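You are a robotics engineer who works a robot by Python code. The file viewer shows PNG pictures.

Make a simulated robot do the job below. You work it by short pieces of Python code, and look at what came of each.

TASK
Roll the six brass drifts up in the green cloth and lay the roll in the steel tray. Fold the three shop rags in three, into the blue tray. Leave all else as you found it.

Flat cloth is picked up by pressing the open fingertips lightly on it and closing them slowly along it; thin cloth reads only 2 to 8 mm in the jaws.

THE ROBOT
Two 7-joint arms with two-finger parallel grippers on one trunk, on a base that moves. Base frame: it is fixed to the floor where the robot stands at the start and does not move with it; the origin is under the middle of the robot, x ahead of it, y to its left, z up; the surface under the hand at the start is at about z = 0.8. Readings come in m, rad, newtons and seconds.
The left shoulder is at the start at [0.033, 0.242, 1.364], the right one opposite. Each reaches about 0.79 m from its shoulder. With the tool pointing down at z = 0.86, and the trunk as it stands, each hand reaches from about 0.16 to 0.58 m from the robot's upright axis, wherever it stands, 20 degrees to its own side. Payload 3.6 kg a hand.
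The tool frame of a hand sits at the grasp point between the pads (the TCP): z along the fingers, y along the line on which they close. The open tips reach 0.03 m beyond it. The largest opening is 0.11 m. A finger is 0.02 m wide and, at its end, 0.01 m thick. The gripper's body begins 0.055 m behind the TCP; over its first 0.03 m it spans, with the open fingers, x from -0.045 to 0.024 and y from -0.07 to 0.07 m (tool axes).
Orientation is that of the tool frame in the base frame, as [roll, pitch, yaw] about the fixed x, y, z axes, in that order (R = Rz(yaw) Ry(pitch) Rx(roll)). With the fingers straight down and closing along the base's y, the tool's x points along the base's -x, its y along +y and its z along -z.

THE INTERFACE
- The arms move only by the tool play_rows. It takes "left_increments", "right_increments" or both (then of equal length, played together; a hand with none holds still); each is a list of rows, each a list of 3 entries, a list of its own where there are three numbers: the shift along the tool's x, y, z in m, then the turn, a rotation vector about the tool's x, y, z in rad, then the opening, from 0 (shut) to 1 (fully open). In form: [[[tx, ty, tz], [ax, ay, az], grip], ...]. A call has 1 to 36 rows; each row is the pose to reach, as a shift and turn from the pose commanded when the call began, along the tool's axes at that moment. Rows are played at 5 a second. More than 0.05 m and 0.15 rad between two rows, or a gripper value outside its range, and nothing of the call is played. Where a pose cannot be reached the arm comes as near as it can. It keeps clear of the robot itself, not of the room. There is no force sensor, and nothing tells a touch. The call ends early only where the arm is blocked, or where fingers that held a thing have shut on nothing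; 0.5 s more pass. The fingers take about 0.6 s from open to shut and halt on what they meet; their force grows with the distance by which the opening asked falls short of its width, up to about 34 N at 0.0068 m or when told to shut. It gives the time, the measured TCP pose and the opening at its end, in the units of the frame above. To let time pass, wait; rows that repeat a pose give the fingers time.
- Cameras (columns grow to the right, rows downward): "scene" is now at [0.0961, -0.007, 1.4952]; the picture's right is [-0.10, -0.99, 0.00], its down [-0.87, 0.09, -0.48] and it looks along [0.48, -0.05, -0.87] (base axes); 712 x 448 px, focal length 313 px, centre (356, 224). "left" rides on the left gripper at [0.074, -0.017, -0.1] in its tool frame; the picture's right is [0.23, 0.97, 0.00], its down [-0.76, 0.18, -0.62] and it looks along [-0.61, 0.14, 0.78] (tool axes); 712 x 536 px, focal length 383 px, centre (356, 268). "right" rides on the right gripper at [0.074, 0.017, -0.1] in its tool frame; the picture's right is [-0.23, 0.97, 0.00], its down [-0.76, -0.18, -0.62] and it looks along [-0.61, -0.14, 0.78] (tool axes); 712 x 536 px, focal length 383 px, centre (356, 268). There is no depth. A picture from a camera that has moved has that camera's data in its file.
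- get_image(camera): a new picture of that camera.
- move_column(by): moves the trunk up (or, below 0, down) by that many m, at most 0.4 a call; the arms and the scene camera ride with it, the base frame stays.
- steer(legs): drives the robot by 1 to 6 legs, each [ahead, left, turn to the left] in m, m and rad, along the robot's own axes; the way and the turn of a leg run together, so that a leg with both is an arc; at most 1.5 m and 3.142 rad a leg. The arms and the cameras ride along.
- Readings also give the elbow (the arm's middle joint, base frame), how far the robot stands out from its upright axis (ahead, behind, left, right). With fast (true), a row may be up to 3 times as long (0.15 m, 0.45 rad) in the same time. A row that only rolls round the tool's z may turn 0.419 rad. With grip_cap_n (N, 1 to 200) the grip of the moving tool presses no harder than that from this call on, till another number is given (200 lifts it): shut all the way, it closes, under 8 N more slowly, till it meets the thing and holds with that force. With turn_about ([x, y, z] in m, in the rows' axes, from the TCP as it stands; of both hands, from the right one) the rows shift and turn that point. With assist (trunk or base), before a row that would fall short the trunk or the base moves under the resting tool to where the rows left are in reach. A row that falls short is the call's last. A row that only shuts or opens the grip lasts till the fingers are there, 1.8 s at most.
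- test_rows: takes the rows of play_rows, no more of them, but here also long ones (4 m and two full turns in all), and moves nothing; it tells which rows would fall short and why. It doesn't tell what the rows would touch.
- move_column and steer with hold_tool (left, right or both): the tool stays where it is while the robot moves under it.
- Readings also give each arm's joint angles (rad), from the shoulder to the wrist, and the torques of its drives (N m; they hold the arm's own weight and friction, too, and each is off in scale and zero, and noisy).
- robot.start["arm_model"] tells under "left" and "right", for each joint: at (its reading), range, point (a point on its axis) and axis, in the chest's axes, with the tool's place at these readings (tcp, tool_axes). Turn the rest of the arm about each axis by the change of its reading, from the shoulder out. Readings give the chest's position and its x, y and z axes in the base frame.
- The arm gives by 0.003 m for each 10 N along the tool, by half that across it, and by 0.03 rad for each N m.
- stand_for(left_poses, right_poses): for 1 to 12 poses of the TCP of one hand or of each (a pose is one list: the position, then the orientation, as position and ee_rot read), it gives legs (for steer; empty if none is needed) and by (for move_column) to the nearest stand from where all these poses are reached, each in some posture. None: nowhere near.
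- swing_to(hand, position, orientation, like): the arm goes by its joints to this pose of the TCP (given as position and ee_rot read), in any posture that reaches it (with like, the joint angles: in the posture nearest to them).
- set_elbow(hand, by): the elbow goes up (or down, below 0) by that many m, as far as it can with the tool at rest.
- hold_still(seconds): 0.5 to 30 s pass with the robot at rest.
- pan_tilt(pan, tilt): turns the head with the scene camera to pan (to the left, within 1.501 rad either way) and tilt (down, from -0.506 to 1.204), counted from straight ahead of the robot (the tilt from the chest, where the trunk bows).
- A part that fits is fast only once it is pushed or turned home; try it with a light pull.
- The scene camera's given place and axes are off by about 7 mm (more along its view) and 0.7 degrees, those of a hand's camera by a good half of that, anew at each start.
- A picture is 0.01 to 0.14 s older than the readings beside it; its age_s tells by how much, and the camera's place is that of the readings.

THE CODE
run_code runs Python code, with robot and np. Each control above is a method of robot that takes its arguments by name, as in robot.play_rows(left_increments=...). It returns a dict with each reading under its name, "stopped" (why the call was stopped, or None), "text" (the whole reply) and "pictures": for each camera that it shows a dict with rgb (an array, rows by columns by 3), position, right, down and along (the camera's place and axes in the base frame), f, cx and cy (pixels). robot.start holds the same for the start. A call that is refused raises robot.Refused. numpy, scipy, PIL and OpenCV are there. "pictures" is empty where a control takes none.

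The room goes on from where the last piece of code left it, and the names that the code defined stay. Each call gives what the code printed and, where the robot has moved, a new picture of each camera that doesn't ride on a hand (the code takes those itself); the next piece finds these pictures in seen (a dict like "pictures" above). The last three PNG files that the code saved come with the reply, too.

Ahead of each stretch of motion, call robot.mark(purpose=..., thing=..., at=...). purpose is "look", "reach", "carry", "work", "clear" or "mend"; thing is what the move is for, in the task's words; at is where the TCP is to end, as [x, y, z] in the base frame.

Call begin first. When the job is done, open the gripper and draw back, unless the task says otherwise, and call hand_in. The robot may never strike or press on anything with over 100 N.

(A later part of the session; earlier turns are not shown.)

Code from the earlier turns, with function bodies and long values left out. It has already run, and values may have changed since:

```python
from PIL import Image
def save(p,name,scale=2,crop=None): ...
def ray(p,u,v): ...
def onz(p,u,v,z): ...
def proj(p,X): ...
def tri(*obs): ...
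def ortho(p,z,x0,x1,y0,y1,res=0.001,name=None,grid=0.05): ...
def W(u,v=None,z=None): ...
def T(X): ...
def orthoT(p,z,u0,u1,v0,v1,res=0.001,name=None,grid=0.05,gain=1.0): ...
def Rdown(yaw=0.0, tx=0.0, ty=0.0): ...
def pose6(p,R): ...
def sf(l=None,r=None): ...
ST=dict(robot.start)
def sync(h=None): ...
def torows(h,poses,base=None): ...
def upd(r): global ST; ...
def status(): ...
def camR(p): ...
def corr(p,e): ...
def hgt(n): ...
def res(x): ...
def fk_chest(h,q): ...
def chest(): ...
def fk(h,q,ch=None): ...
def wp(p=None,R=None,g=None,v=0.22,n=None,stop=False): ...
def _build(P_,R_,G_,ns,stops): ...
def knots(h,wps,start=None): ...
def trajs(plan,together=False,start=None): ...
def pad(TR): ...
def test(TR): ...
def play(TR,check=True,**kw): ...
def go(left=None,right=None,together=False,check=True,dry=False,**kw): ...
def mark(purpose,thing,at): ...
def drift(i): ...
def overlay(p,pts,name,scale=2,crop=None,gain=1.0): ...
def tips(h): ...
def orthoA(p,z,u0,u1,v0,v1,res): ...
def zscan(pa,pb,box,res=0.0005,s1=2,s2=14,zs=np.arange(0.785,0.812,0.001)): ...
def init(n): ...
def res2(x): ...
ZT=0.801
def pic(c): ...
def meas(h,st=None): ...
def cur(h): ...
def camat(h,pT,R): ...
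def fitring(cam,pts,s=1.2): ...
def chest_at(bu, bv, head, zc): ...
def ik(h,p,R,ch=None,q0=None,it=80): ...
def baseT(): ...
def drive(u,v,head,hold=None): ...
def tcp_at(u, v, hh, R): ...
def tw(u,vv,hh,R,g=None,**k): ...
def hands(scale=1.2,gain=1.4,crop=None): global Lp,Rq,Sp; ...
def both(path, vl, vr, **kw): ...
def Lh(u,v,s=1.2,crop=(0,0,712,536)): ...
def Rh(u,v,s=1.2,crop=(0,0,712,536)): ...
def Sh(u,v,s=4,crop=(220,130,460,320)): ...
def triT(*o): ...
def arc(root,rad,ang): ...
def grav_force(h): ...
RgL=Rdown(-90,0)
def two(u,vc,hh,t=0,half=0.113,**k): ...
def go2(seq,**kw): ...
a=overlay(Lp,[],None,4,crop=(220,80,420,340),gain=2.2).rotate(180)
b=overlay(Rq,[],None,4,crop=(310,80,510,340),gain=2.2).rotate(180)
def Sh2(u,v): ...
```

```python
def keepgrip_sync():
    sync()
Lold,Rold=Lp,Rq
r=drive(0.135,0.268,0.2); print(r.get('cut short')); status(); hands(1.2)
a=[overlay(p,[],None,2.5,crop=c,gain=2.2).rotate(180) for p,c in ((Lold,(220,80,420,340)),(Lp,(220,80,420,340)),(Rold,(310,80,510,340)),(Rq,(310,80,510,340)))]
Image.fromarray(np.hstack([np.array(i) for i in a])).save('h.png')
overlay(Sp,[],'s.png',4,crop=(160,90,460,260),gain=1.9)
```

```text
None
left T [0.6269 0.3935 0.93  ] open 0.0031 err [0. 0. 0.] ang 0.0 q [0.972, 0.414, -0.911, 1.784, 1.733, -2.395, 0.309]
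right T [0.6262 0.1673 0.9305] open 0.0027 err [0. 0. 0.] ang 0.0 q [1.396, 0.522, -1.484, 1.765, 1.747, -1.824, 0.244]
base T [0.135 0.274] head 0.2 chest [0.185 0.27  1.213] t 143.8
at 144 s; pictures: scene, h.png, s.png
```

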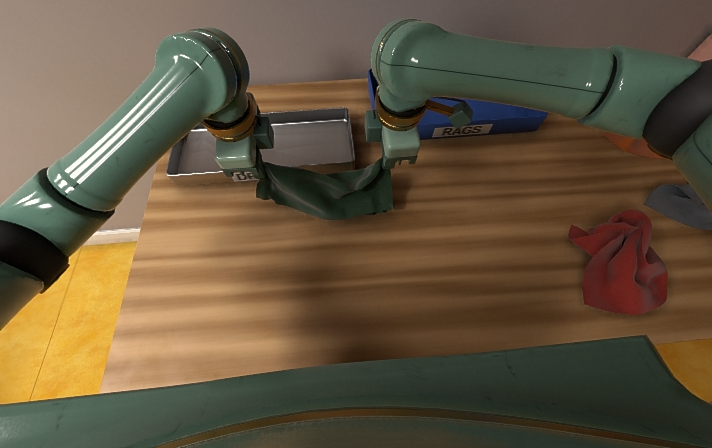

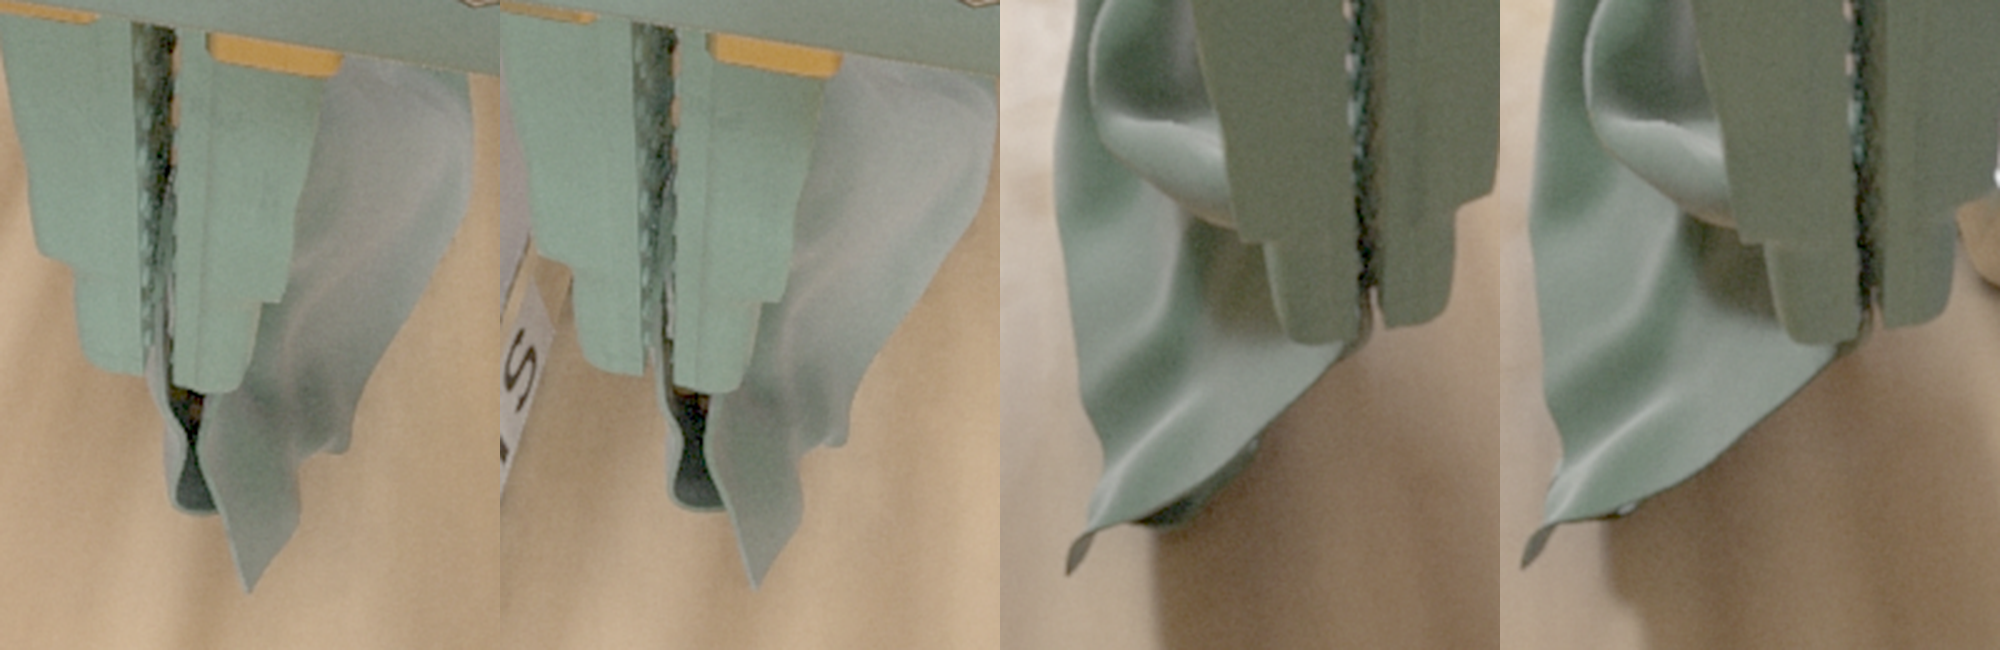

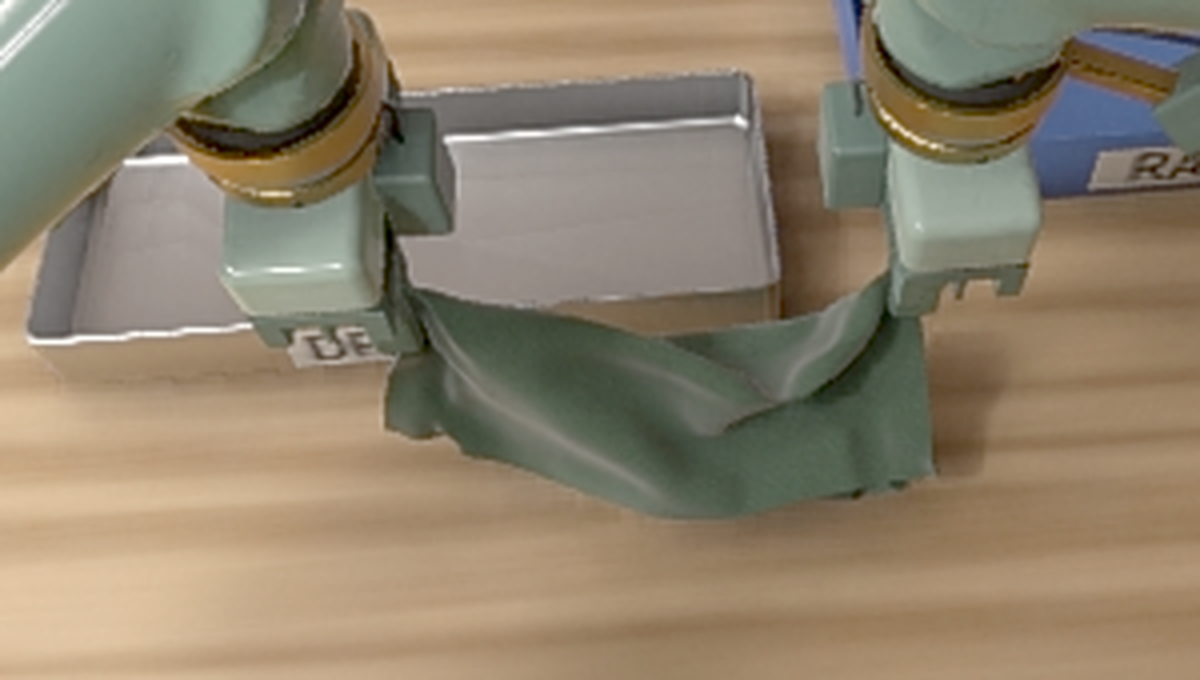

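```python
def Sh3(u,v): return Sh(u,v,4,(160,90,460,260))
print(triT((Rq,460,136),Sh3(900,484)),triT((Rq,510-22/2.5,340-568/2.5),Sh3(934,474)))
print(triT((Lp,420-195/2.5,340-510/2.5),Sh3(420,437)),triT((Lp,420-256/2.5,340-590/2.5),Sh3(388,425)))
overlay(Rq,[],None,2.6,crop=(250,0,640,400),gain=2.0).rotate(180).save('r.png')
overlay(Lp,[],None,2.6,crop=(80,0,470,400),gain=2.0).rotate(180).save('l.png')
overlay(Sp,[],'s.png',9,crop=(245,145,410,235),gain=2.2)
print(ST['left_joint torques'],ST['right_joint torques'])
```

```text
(array([0.5882, 0.173 , 0.0059]), [5.8, 1.4]) (array([0.5733, 0.1579, 0.0329]), [1.2, 0.3])
(array([0.6301, 0.4005, 0.0247]), [10.7, 3.1]) (array([0.6186, 0.4145, 0.043 ]), [1.3, 0.3])
[16.16, -0.47, 7.52, 4.81, -0.47, -0.23, -0.1] [16.43, -0.4, 7.52, 1.14, -0.26, -0.27, -0.01]
at 144 s; pictures: r.png, l.png, s.png
```

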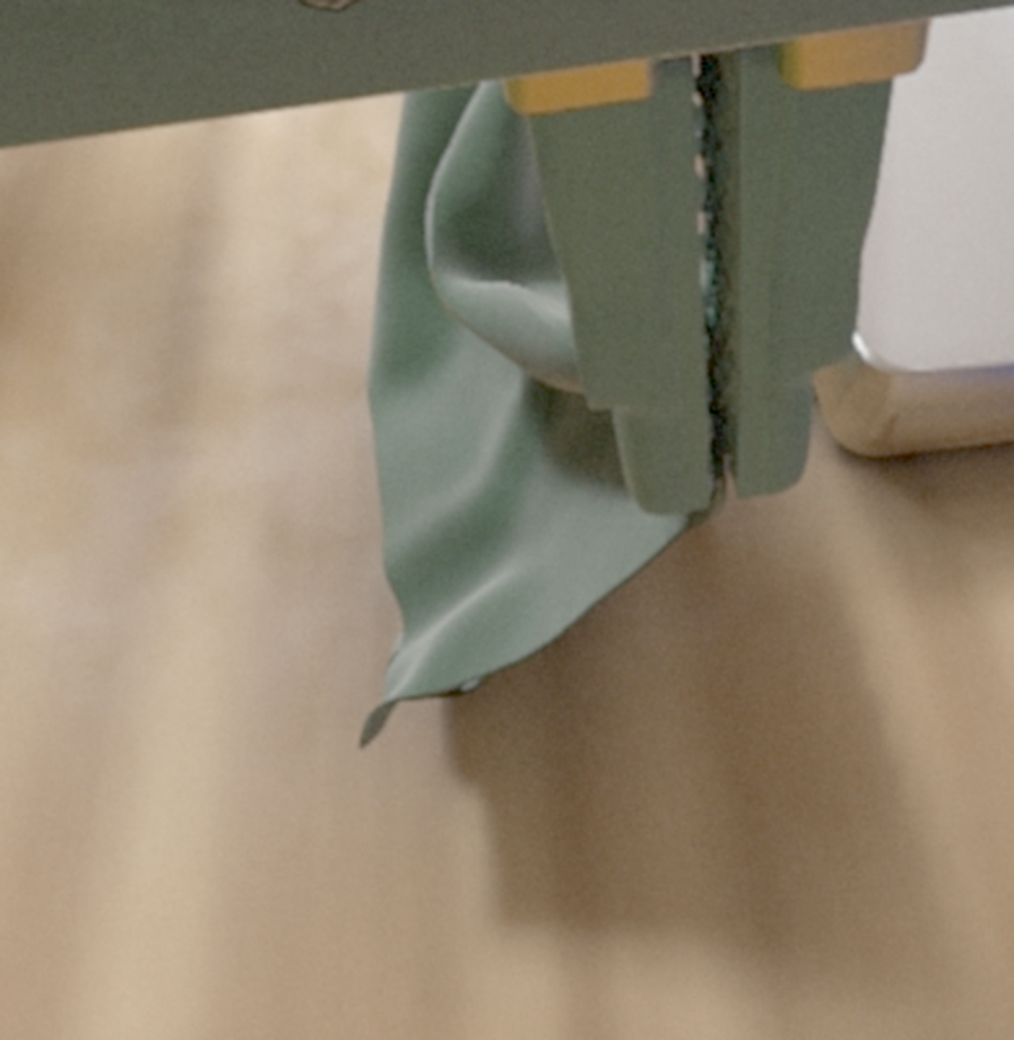

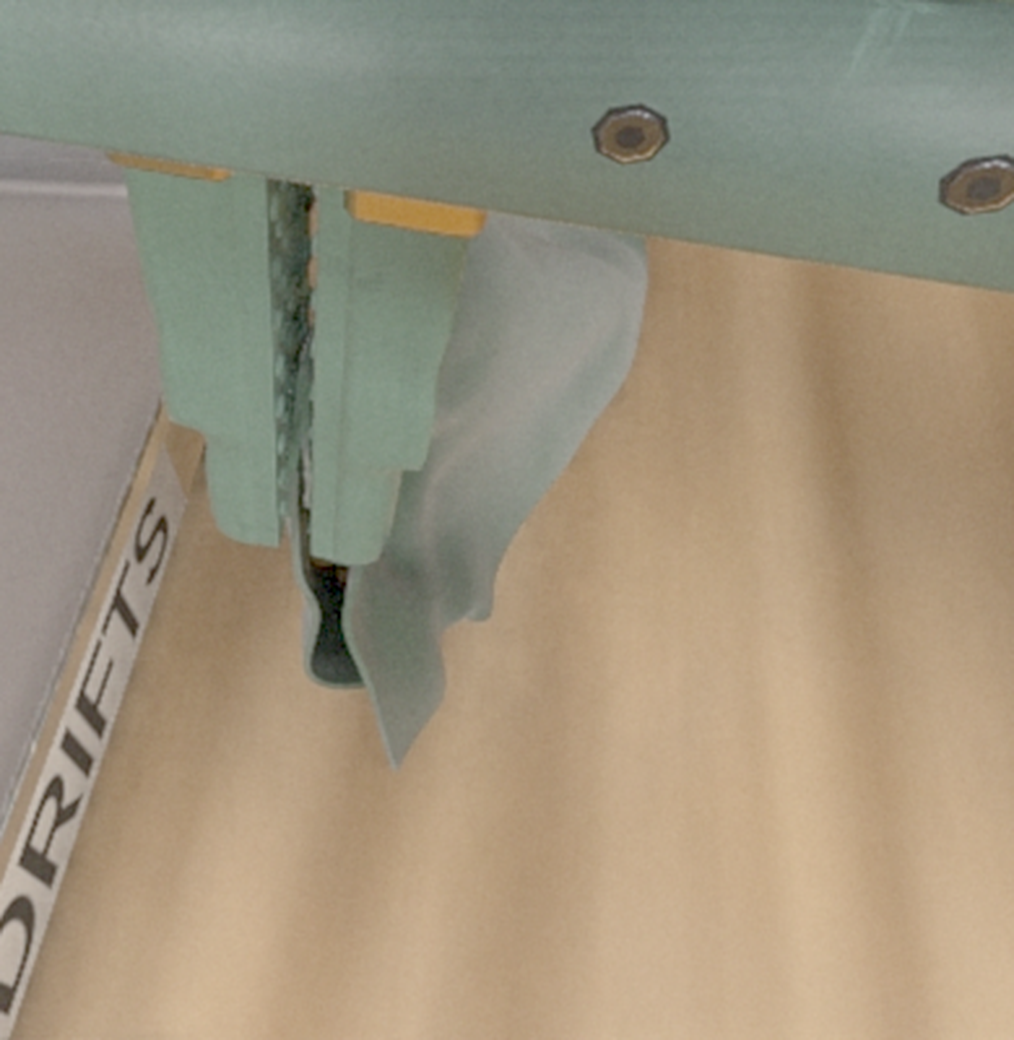

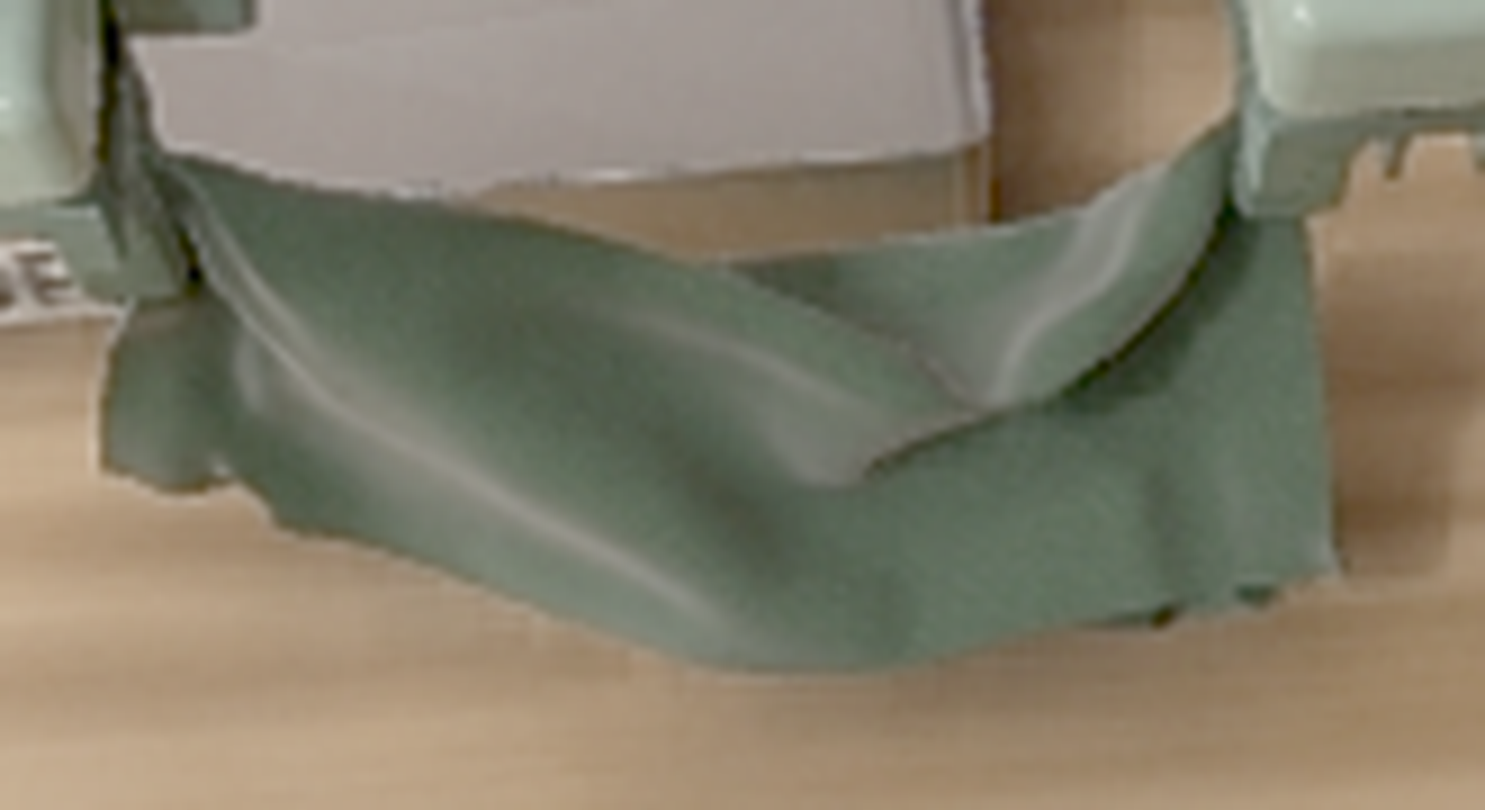

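```python
mark('mend','the roll',tcp_at(0.61,0.39,0.03,RgL))
Lw=[tw(0.629,0.392,0.065,Rdown(-90,-8),v=0.06),tw(0.620,0.395,0.028,Rdown(-90,-8),v=0.06)]
Rw=[tw(0.616,0.167,0.065,Rdown(90,-8),v=0.06),tw(0.592,0.163,0.028,Rdown(90,-8),v=0.06)]
r=go(Lw,Rw,together=True); status(); hands(1.2)
overlay(Sp,[],'s.png',6,crop=(225,145,430,265),gain=2.0)
```

```text
left T [0.6151 0.3947 0.8607] open 0.0031 err [-0.8 -0.3  1. ] ang 0.004 q [0.792, 0.391, -0.88, 1.737, 1.442, -2.21, 0.103]
right T [0.5871 0.1636 0.8604] open 0.0027 err [-0.7  0.6  0.7] ang 0.004 q [1.241, 0.55, -1.541, 1.829, 1.529, -1.719, 0.269]
base T [0.135 0.274] head 0.2 chest [0.184 0.27  1.214] t 145.8
at 148 s; pictures: scene, h.png, s.png
```

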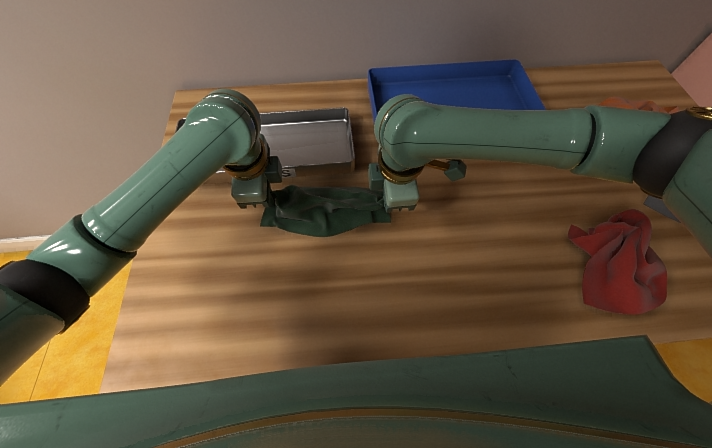

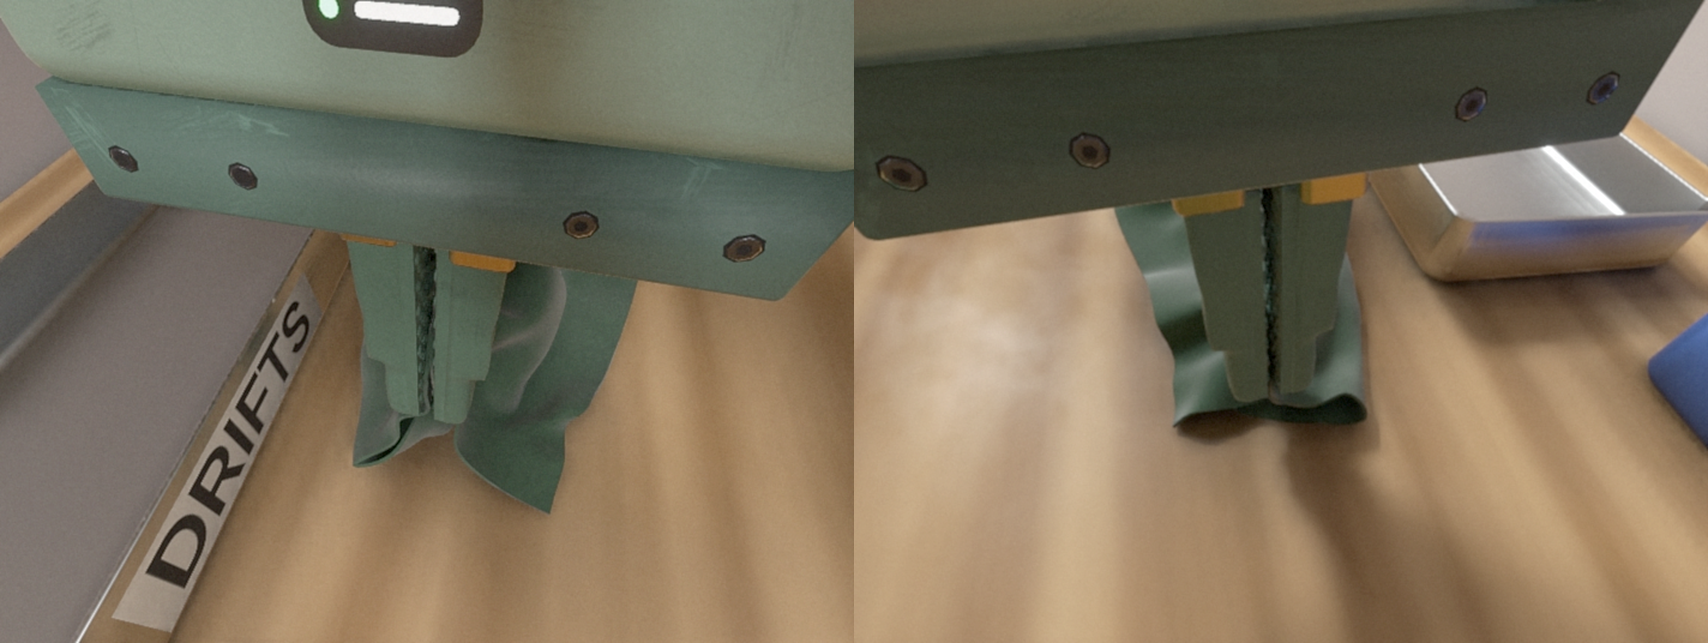

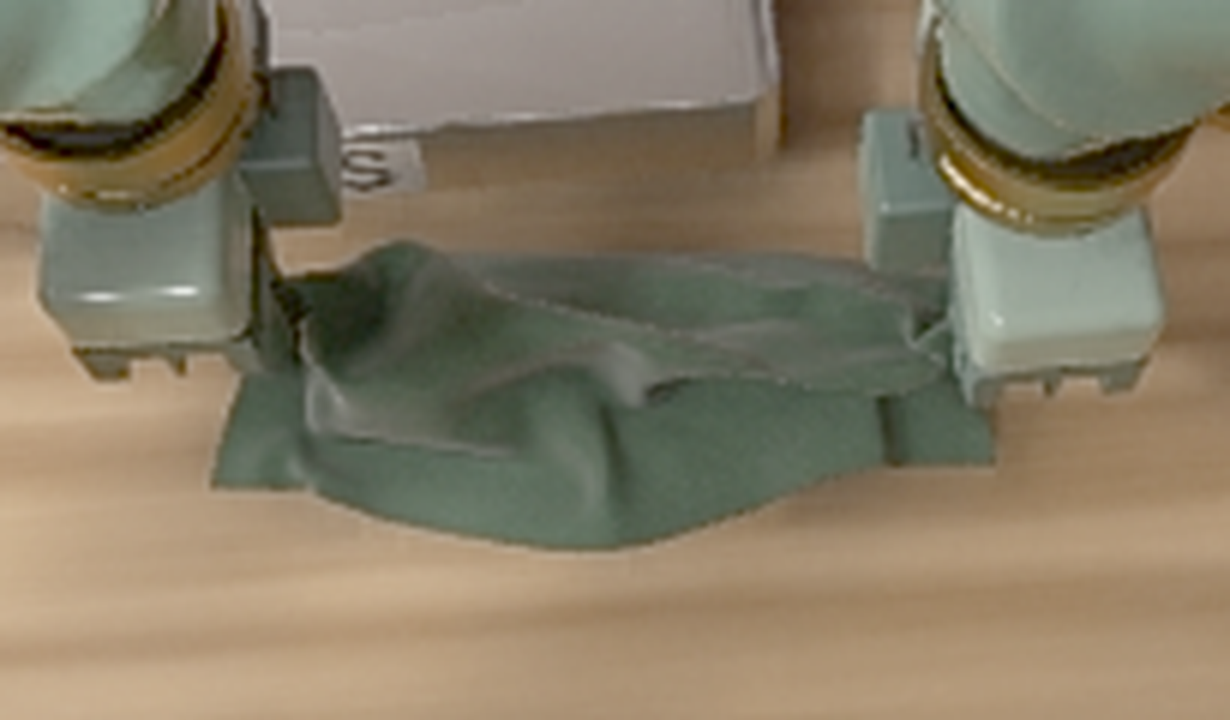

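```python
Lw=[tw(0.620,0.396,0.029,Rdown(-90,-8),0.03,n=3),tw(0.61,0.42,0.06,Rdown(-80,-5),0.038,v=0.1)]
Rw=[tw(0.592,0.162,0.029,Rdown(90,-8),0.03,n=3),tw(0.59,0.135,0.06,Rdown(80,-5),0.038,v=0.1)]
r=go(Lw,Rw,together=True); status(); hands(1.2)
a=overlay(Lp,[],None,2.8,crop=(130,40,480,340),gain=2.0).rotate(180);b=overlay(Rq,[],None,2.8,crop=(230,40,580,340),gain=2.0).rotate(180)
Image.fromarray(np.hstack([np.array(a),np.array(b)])).save('h.png')
orthoT(Sp,ZT+0.008,0.46,0.72,0.10,0.46,0.0003,'o.png',grid=0.02,gain=1.9)
```

```text
left T [0.6063 0.42   0.8923] open 0.0378 err [-1.1  0.   0.3] ang 0.006 q [0.85, 0.478, -0.874, 1.817, 1.663, -2.334, 0.387]
right T [0.5865 0.1345 0.8926] open 0.0382 err [-0.9 -0.5  0.6] ang 0.004 q [1.311, 0.637, -1.52, 1.881, 1.684, -1.772, 0.417]
base T [0.135 0.274] head 0.2 chest [0.184 0.269 1.214] t 153.8
at 156 s; pictures: scene, h.png, o.png
```

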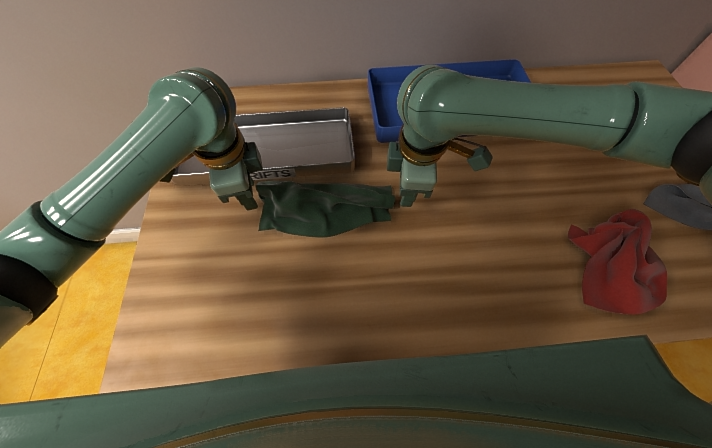

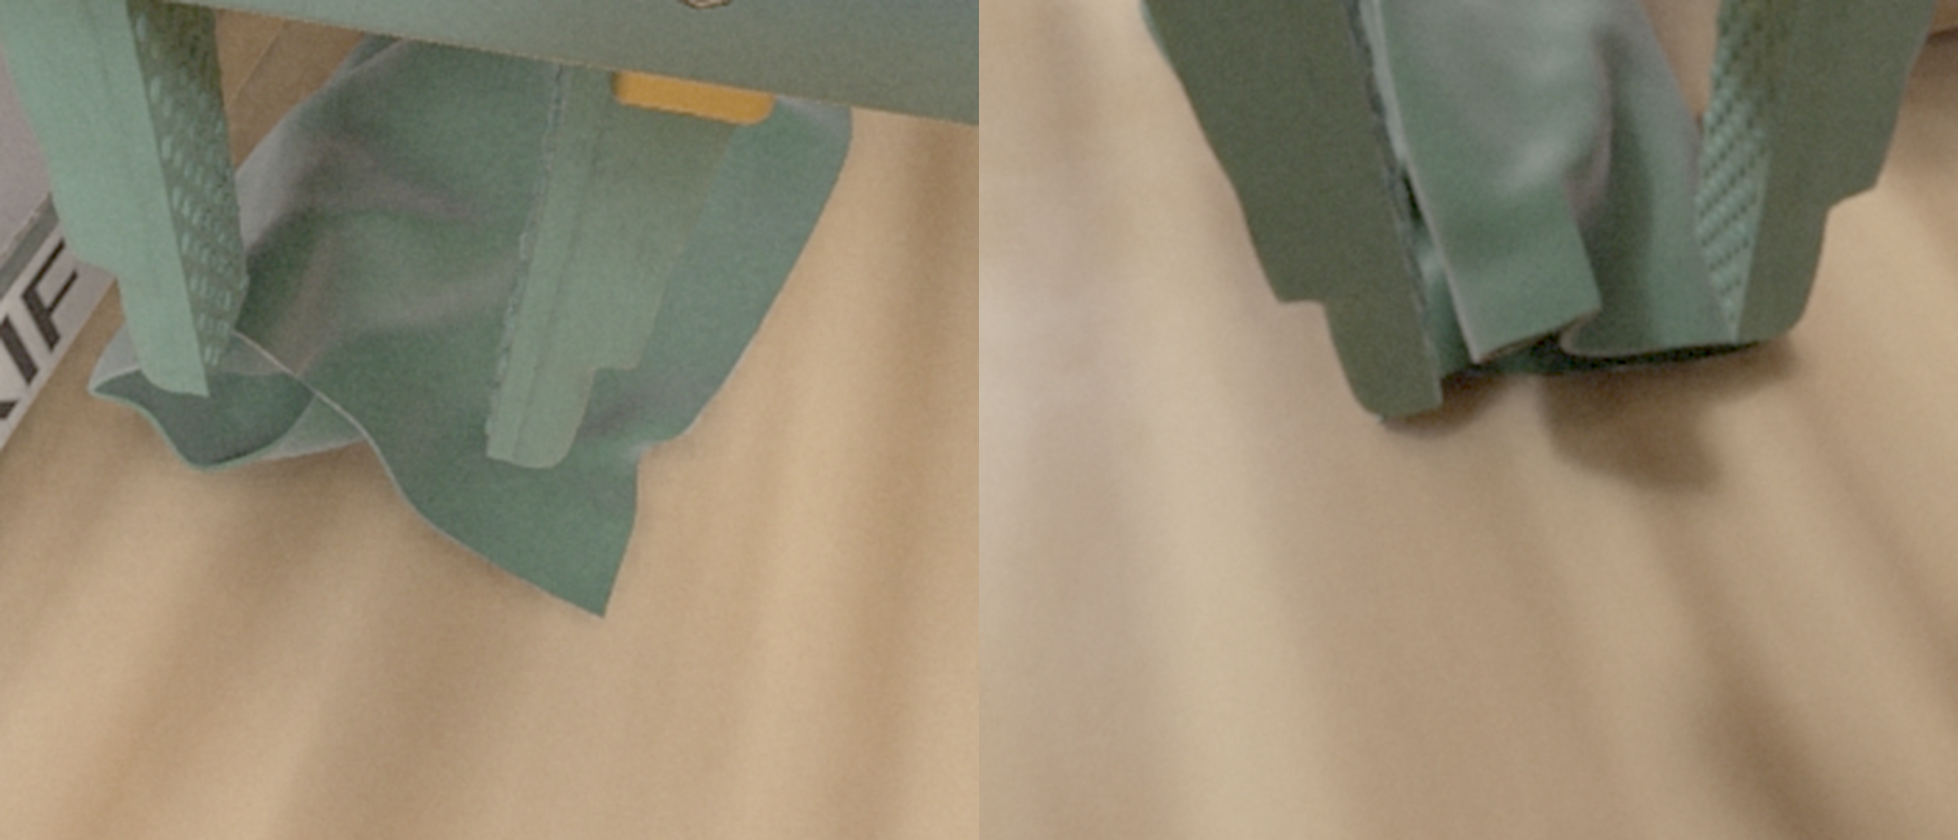

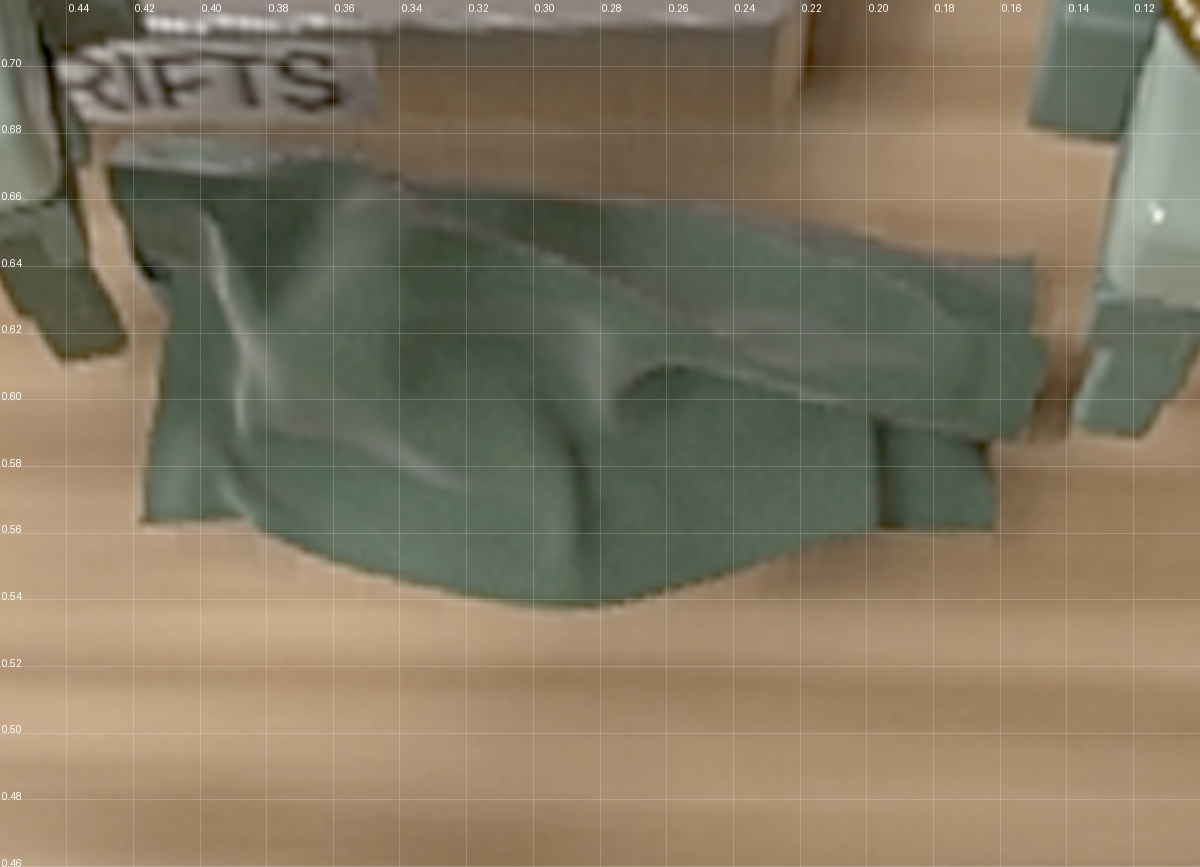

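```python
def Oh(px,py,u1,v1,res,z): # pixel of an ortho -> scene observation
    X=W(u1-py*res,v1-px*res,ZT+z); uv=proj(Sp,X); return (Sp,uv[0],uv[1])
print(triT((Lp,480-604/2.8,340-616/2.8),Oh(141,522,0.72,0.46,0.0003,0.008)))
print(triT((Rq,580-(1385-980)/2.8,340-426/2.8),Oh(995,529,0.72,0.46,0.0003,0.008)))
print(triT((Rq,580-(1477-980)/2.8,340-361/2.8),Oh(1020,440,0.72,0.46,0.0003,0.008)))
overlay(Rq,[],None,5,crop=(250,120,500,300),gain=2.6).rotate(180).save('r.png')
```

```text
(array([ 5.686e-01,  4.199e-01, -5.000e-04]), [1.3, 0.3])
(array([0.5655, 0.1605, 0.0013]), [1.0, 0.2])
(array([0.582 , 0.1567, 0.02  ]), [1.6, 0.4])
at 156 s; pictures: r.png
```

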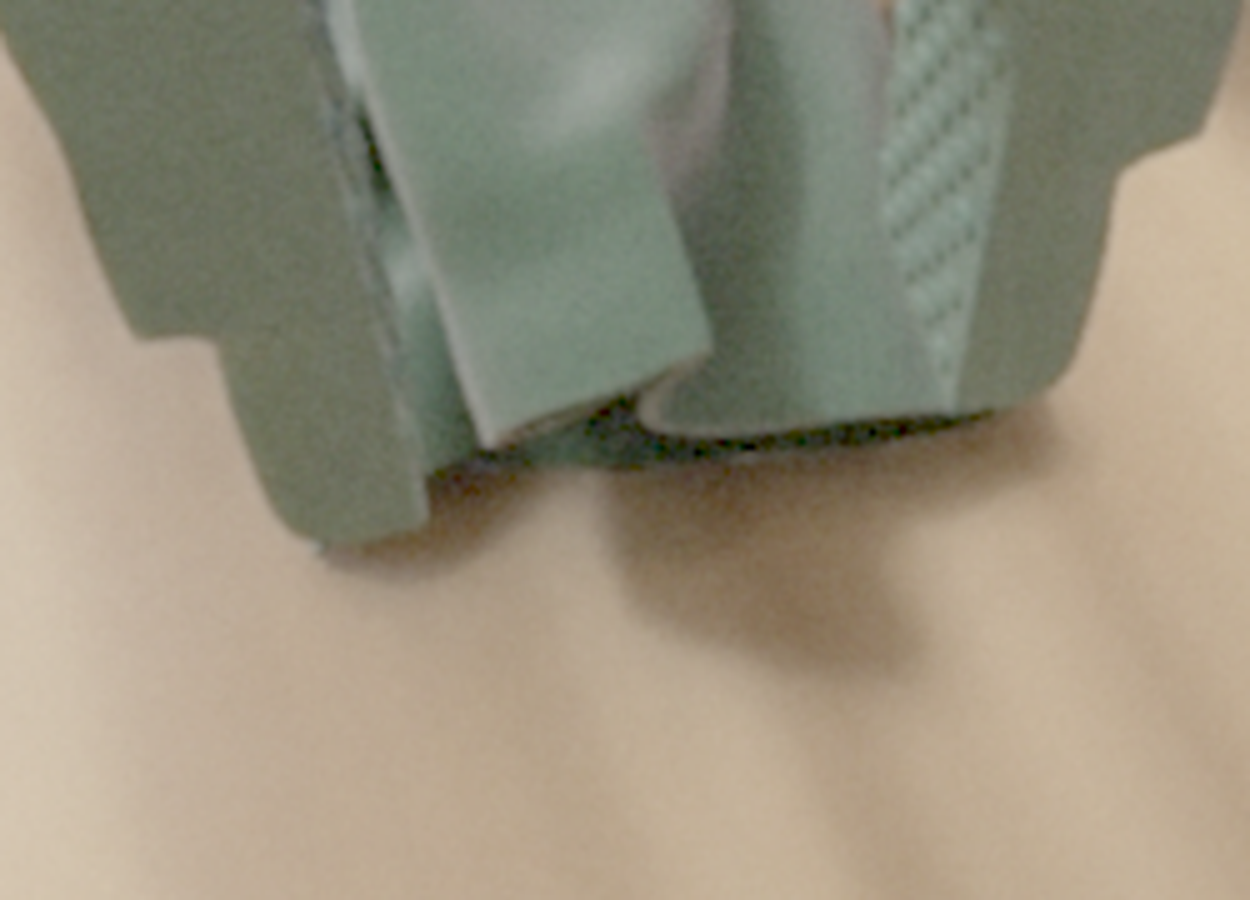

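```python
def press_close(h_specs,Rl,Rr,tol=0.001):
    pass
Rp=Rdown(0,-12)
mark('mend','green cloth',tcp_at(0.573,0.392,0,Rp))
Lw=[tw(0.565,0.396,0.035,Rp,0.031),tw(0.574,0.392,0.008,Rp,v=0.07),tw(0.575,0.392,-0.002,Rp,v=0.025),wp(n=1)]
Rw=[tw(0.558,0.183,0.035,Rp,0.031),tw(0.570,0.187,0.008,Rp,v=0.07),tw(0.572,0.187,-0.0015,Rp,v=0.025),wp(n=1)]
r=go(Lw,Rw,together=True); status(); hands(2,crop=(150,60,560,400),gain=1.8)
```

```text
left T [0.568  0.3911 0.8327] open 0.0308 err [-0.8 -0.9  1.3] ang 0.002 q [0.648, 0.449, -0.93, 1.909, 1.253, -2.124, 1.714]
right T [0.5644 0.1869 0.8338] open 0.03 err [-1.3 -0.1  1.9] ang 0.004 q [1.18, 0.497, -1.6, 1.866, 1.361, -1.695, 1.958]
base T [0.135 0.274] head 0.2 chest [0.183 0.269 1.214] t 160.2
at 162 s; pictures: scene, h.png
```

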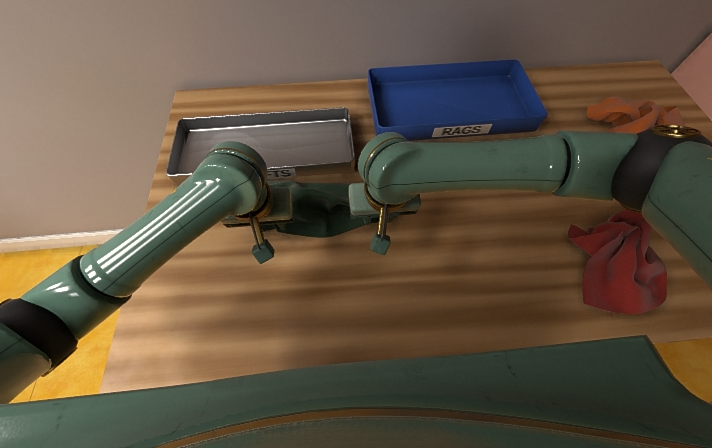

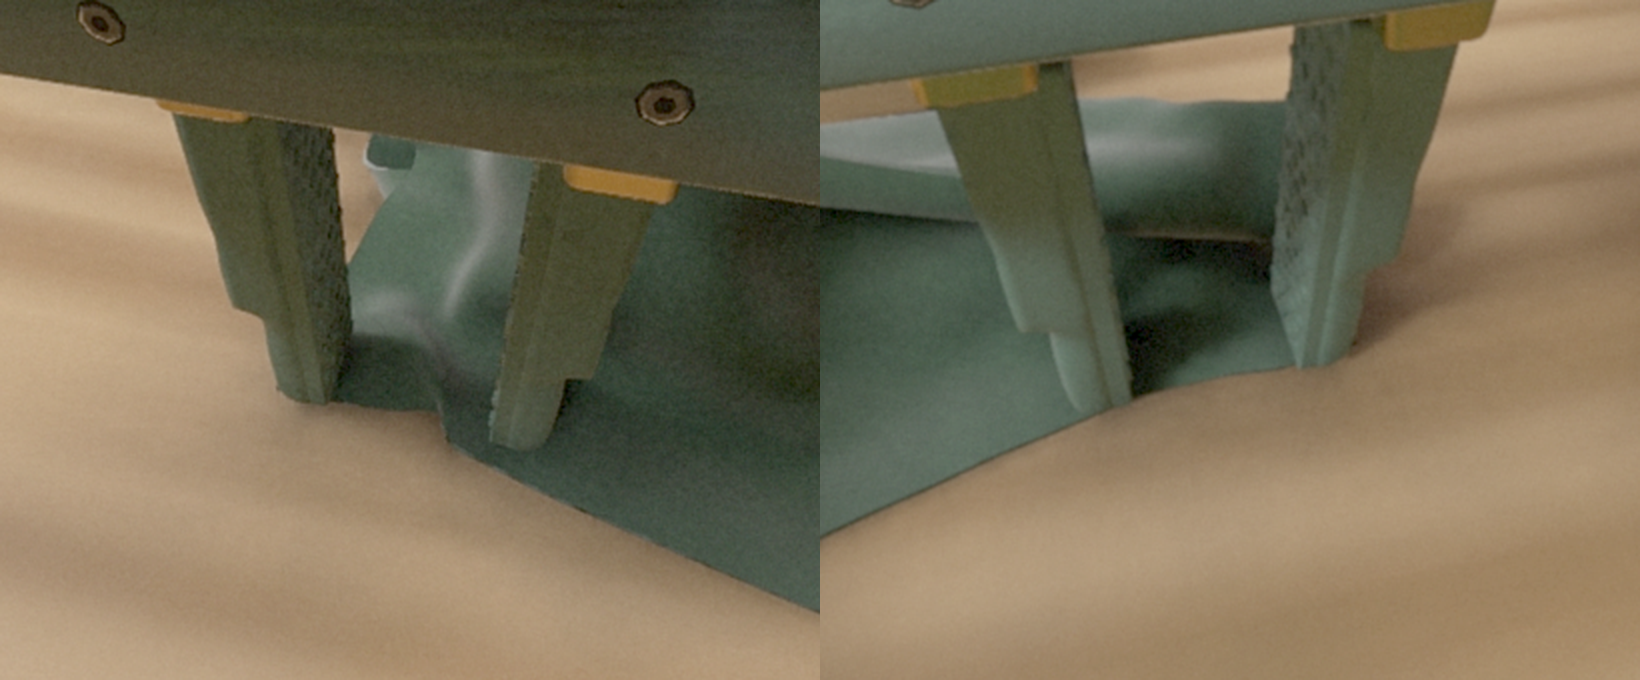

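```python
Lw=[tw(0.576,0.392,0.002,Rp,n=1),tw(0.578,0.392,0.001,Rp,n=1),tw(0.578,0.392,-0.0025,Rp,n=2),wp(n=1),tw(0.578,0.388,-0.0025,Rp,0.004,n=6),wp(g=0,n=1)]
Rw=[tw(0.573,0.187,0.003,Rp,n=1),tw(0.577,0.187,0.002,Rp,n=1),tw(0.577,0.187,-0.0015,Rp,n=2),wp(n=1),tw(0.577,0.191,-0.0015,Rp,0.004,n=6),wp(g=0,n=1)]
r=go(Lw,Rw,together=True); status()
assert min(ST['left_opening'],ST['right_opening'])>0.001
Lw=[tw(0.572,0.388,0.04,Rdown(0,-10),v=0.08),tw(0.60,0.388,0.09,Rdown(0,-5),v=0.1),tw(0.655,0.388,0.12,Rdown(0,3),v=0.1)]
Rw=[tw(0.565,0.186,0.04,Rdown(0,-10),v=0.08),tw(0.585,0.184,0.095,Rdown(0,-5),v=0.1),tw(0.64,0.184,0.13,Rdown(0,3),v=0.1)]
r=go(Lw,Rw,together=True); status(); hands(1.2,gain=1.8)
overlay(Sp,[],'s.png',6,crop=(225,125,430,265),gain=2.0)
```

```text
left T [0.5707 0.3866 0.8326] open 0.0023 err [-1.1 -1.4  1.7] ang 0.002 q [0.656, 0.435, -0.934, 1.894, 1.251, -2.124, 1.712]
right T [0.5699 0.1912 0.834 ] open 0.0035 err [-0.9  0.2  2.1] ang 0.002 q [1.183, 0.48, -1.595, 1.838, 1.367, -1.693, 1.943]
base T [0.135 0.274] head 0.2 chest [0.183 0.269 1.214] t 169.3
left T [0.6557 0.3852 0.9526] open 0.0023 err [-0.9 -2.8  0.2] ang 0.011 q [1.162, 0.337, -0.97, 1.489, 2.007, -2.454, 1.864]
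right T [0.6403 0.1864 0.9603] open 0.0035 err [-1.2  2.4 -2.2] ang 0.012 q [1.494, 0.401, -1.477, 1.522, 2.072, -1.941, 1.745]
base T [0.135 0.274] head 0.2 chest [0.185 0.27  1.213] t 171.8
at 172 s; pictures: scene, h.png, s.png
```

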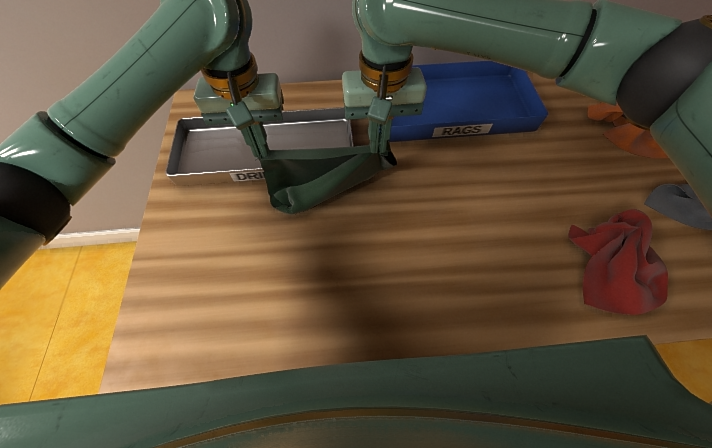

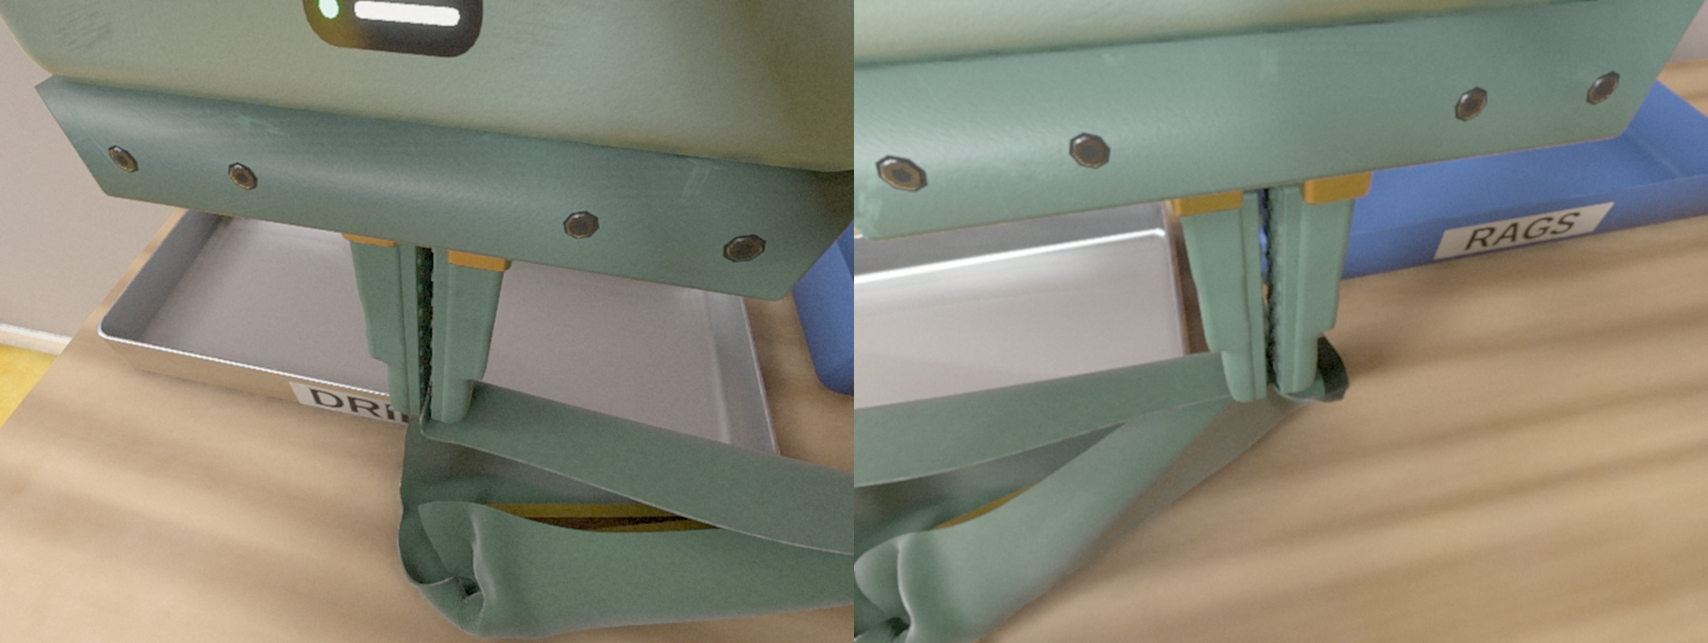

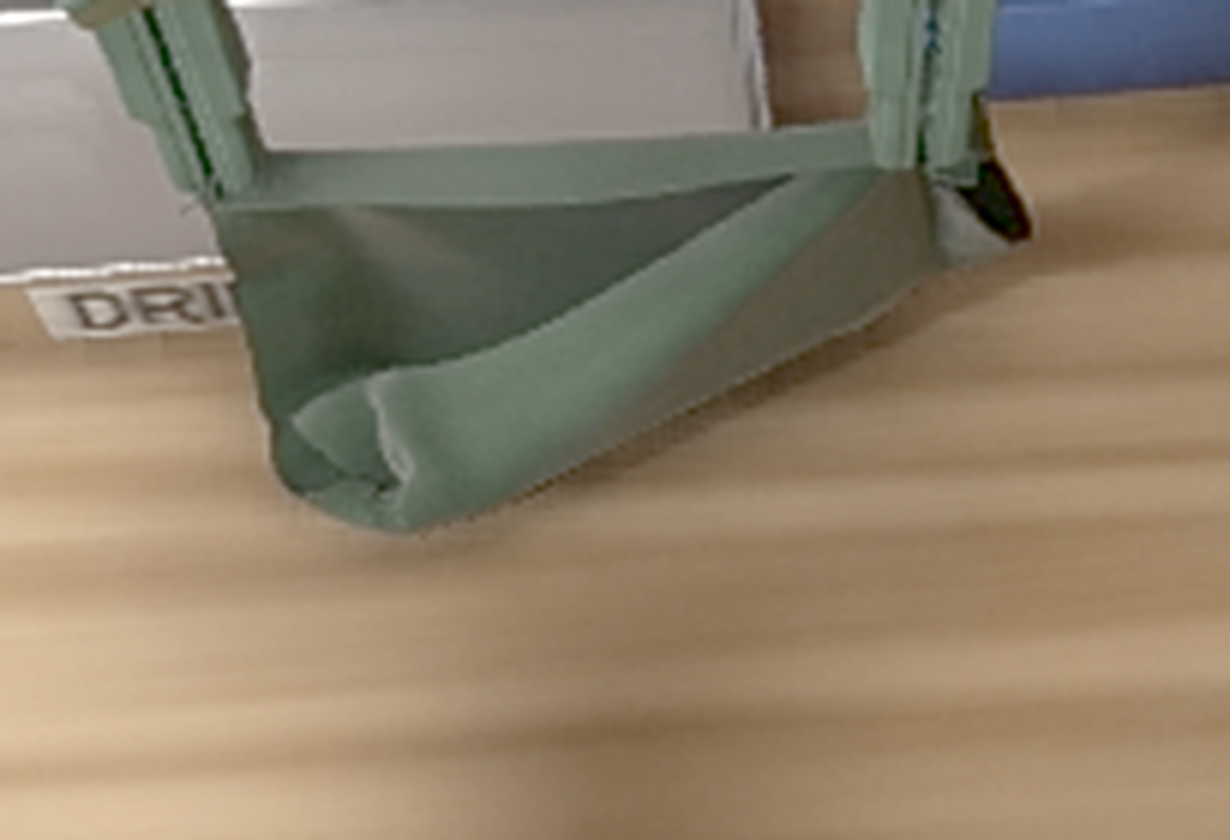

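```python
Lw=[tw(0.645,0.384,0.095,Rdown(0,3),v=0.08),tw(0.635,0.382,0.075,Rdown(0,3),v=0.06)]
Rw=[tw(0.615,0.188,0.085,Rdown(0,3),v=0.08),tw(0.60,0.190,0.05,Rdown(0,3),v=0.06)]
r=go(Lw,Rw,together=True); status(); hands(1.2,gain=1.8)
overlay(Sp,[],'s.png',6,crop=(225,125,430,265),gain=2.0)
```

```text
left T [0.6356 0.3813 0.9077] open 0.0023 err [-1.  -0.7  0.3] ang 0.001 q [1.028, 0.33, -0.948, 1.534, 1.855, -2.402, 1.824]
right T [0.6012 0.19   0.883 ] open 0.0031 err [-0.3 -0.   0.5] ang 0.002 q [1.319, 0.419, -1.508, 1.611, 1.85, -1.831, 1.773]
base T [0.135 0.274] head 0.2 chest [0.184 0.27  1.214] t 174.1
at 174 s; pictures: scene, h.png, s.png
```

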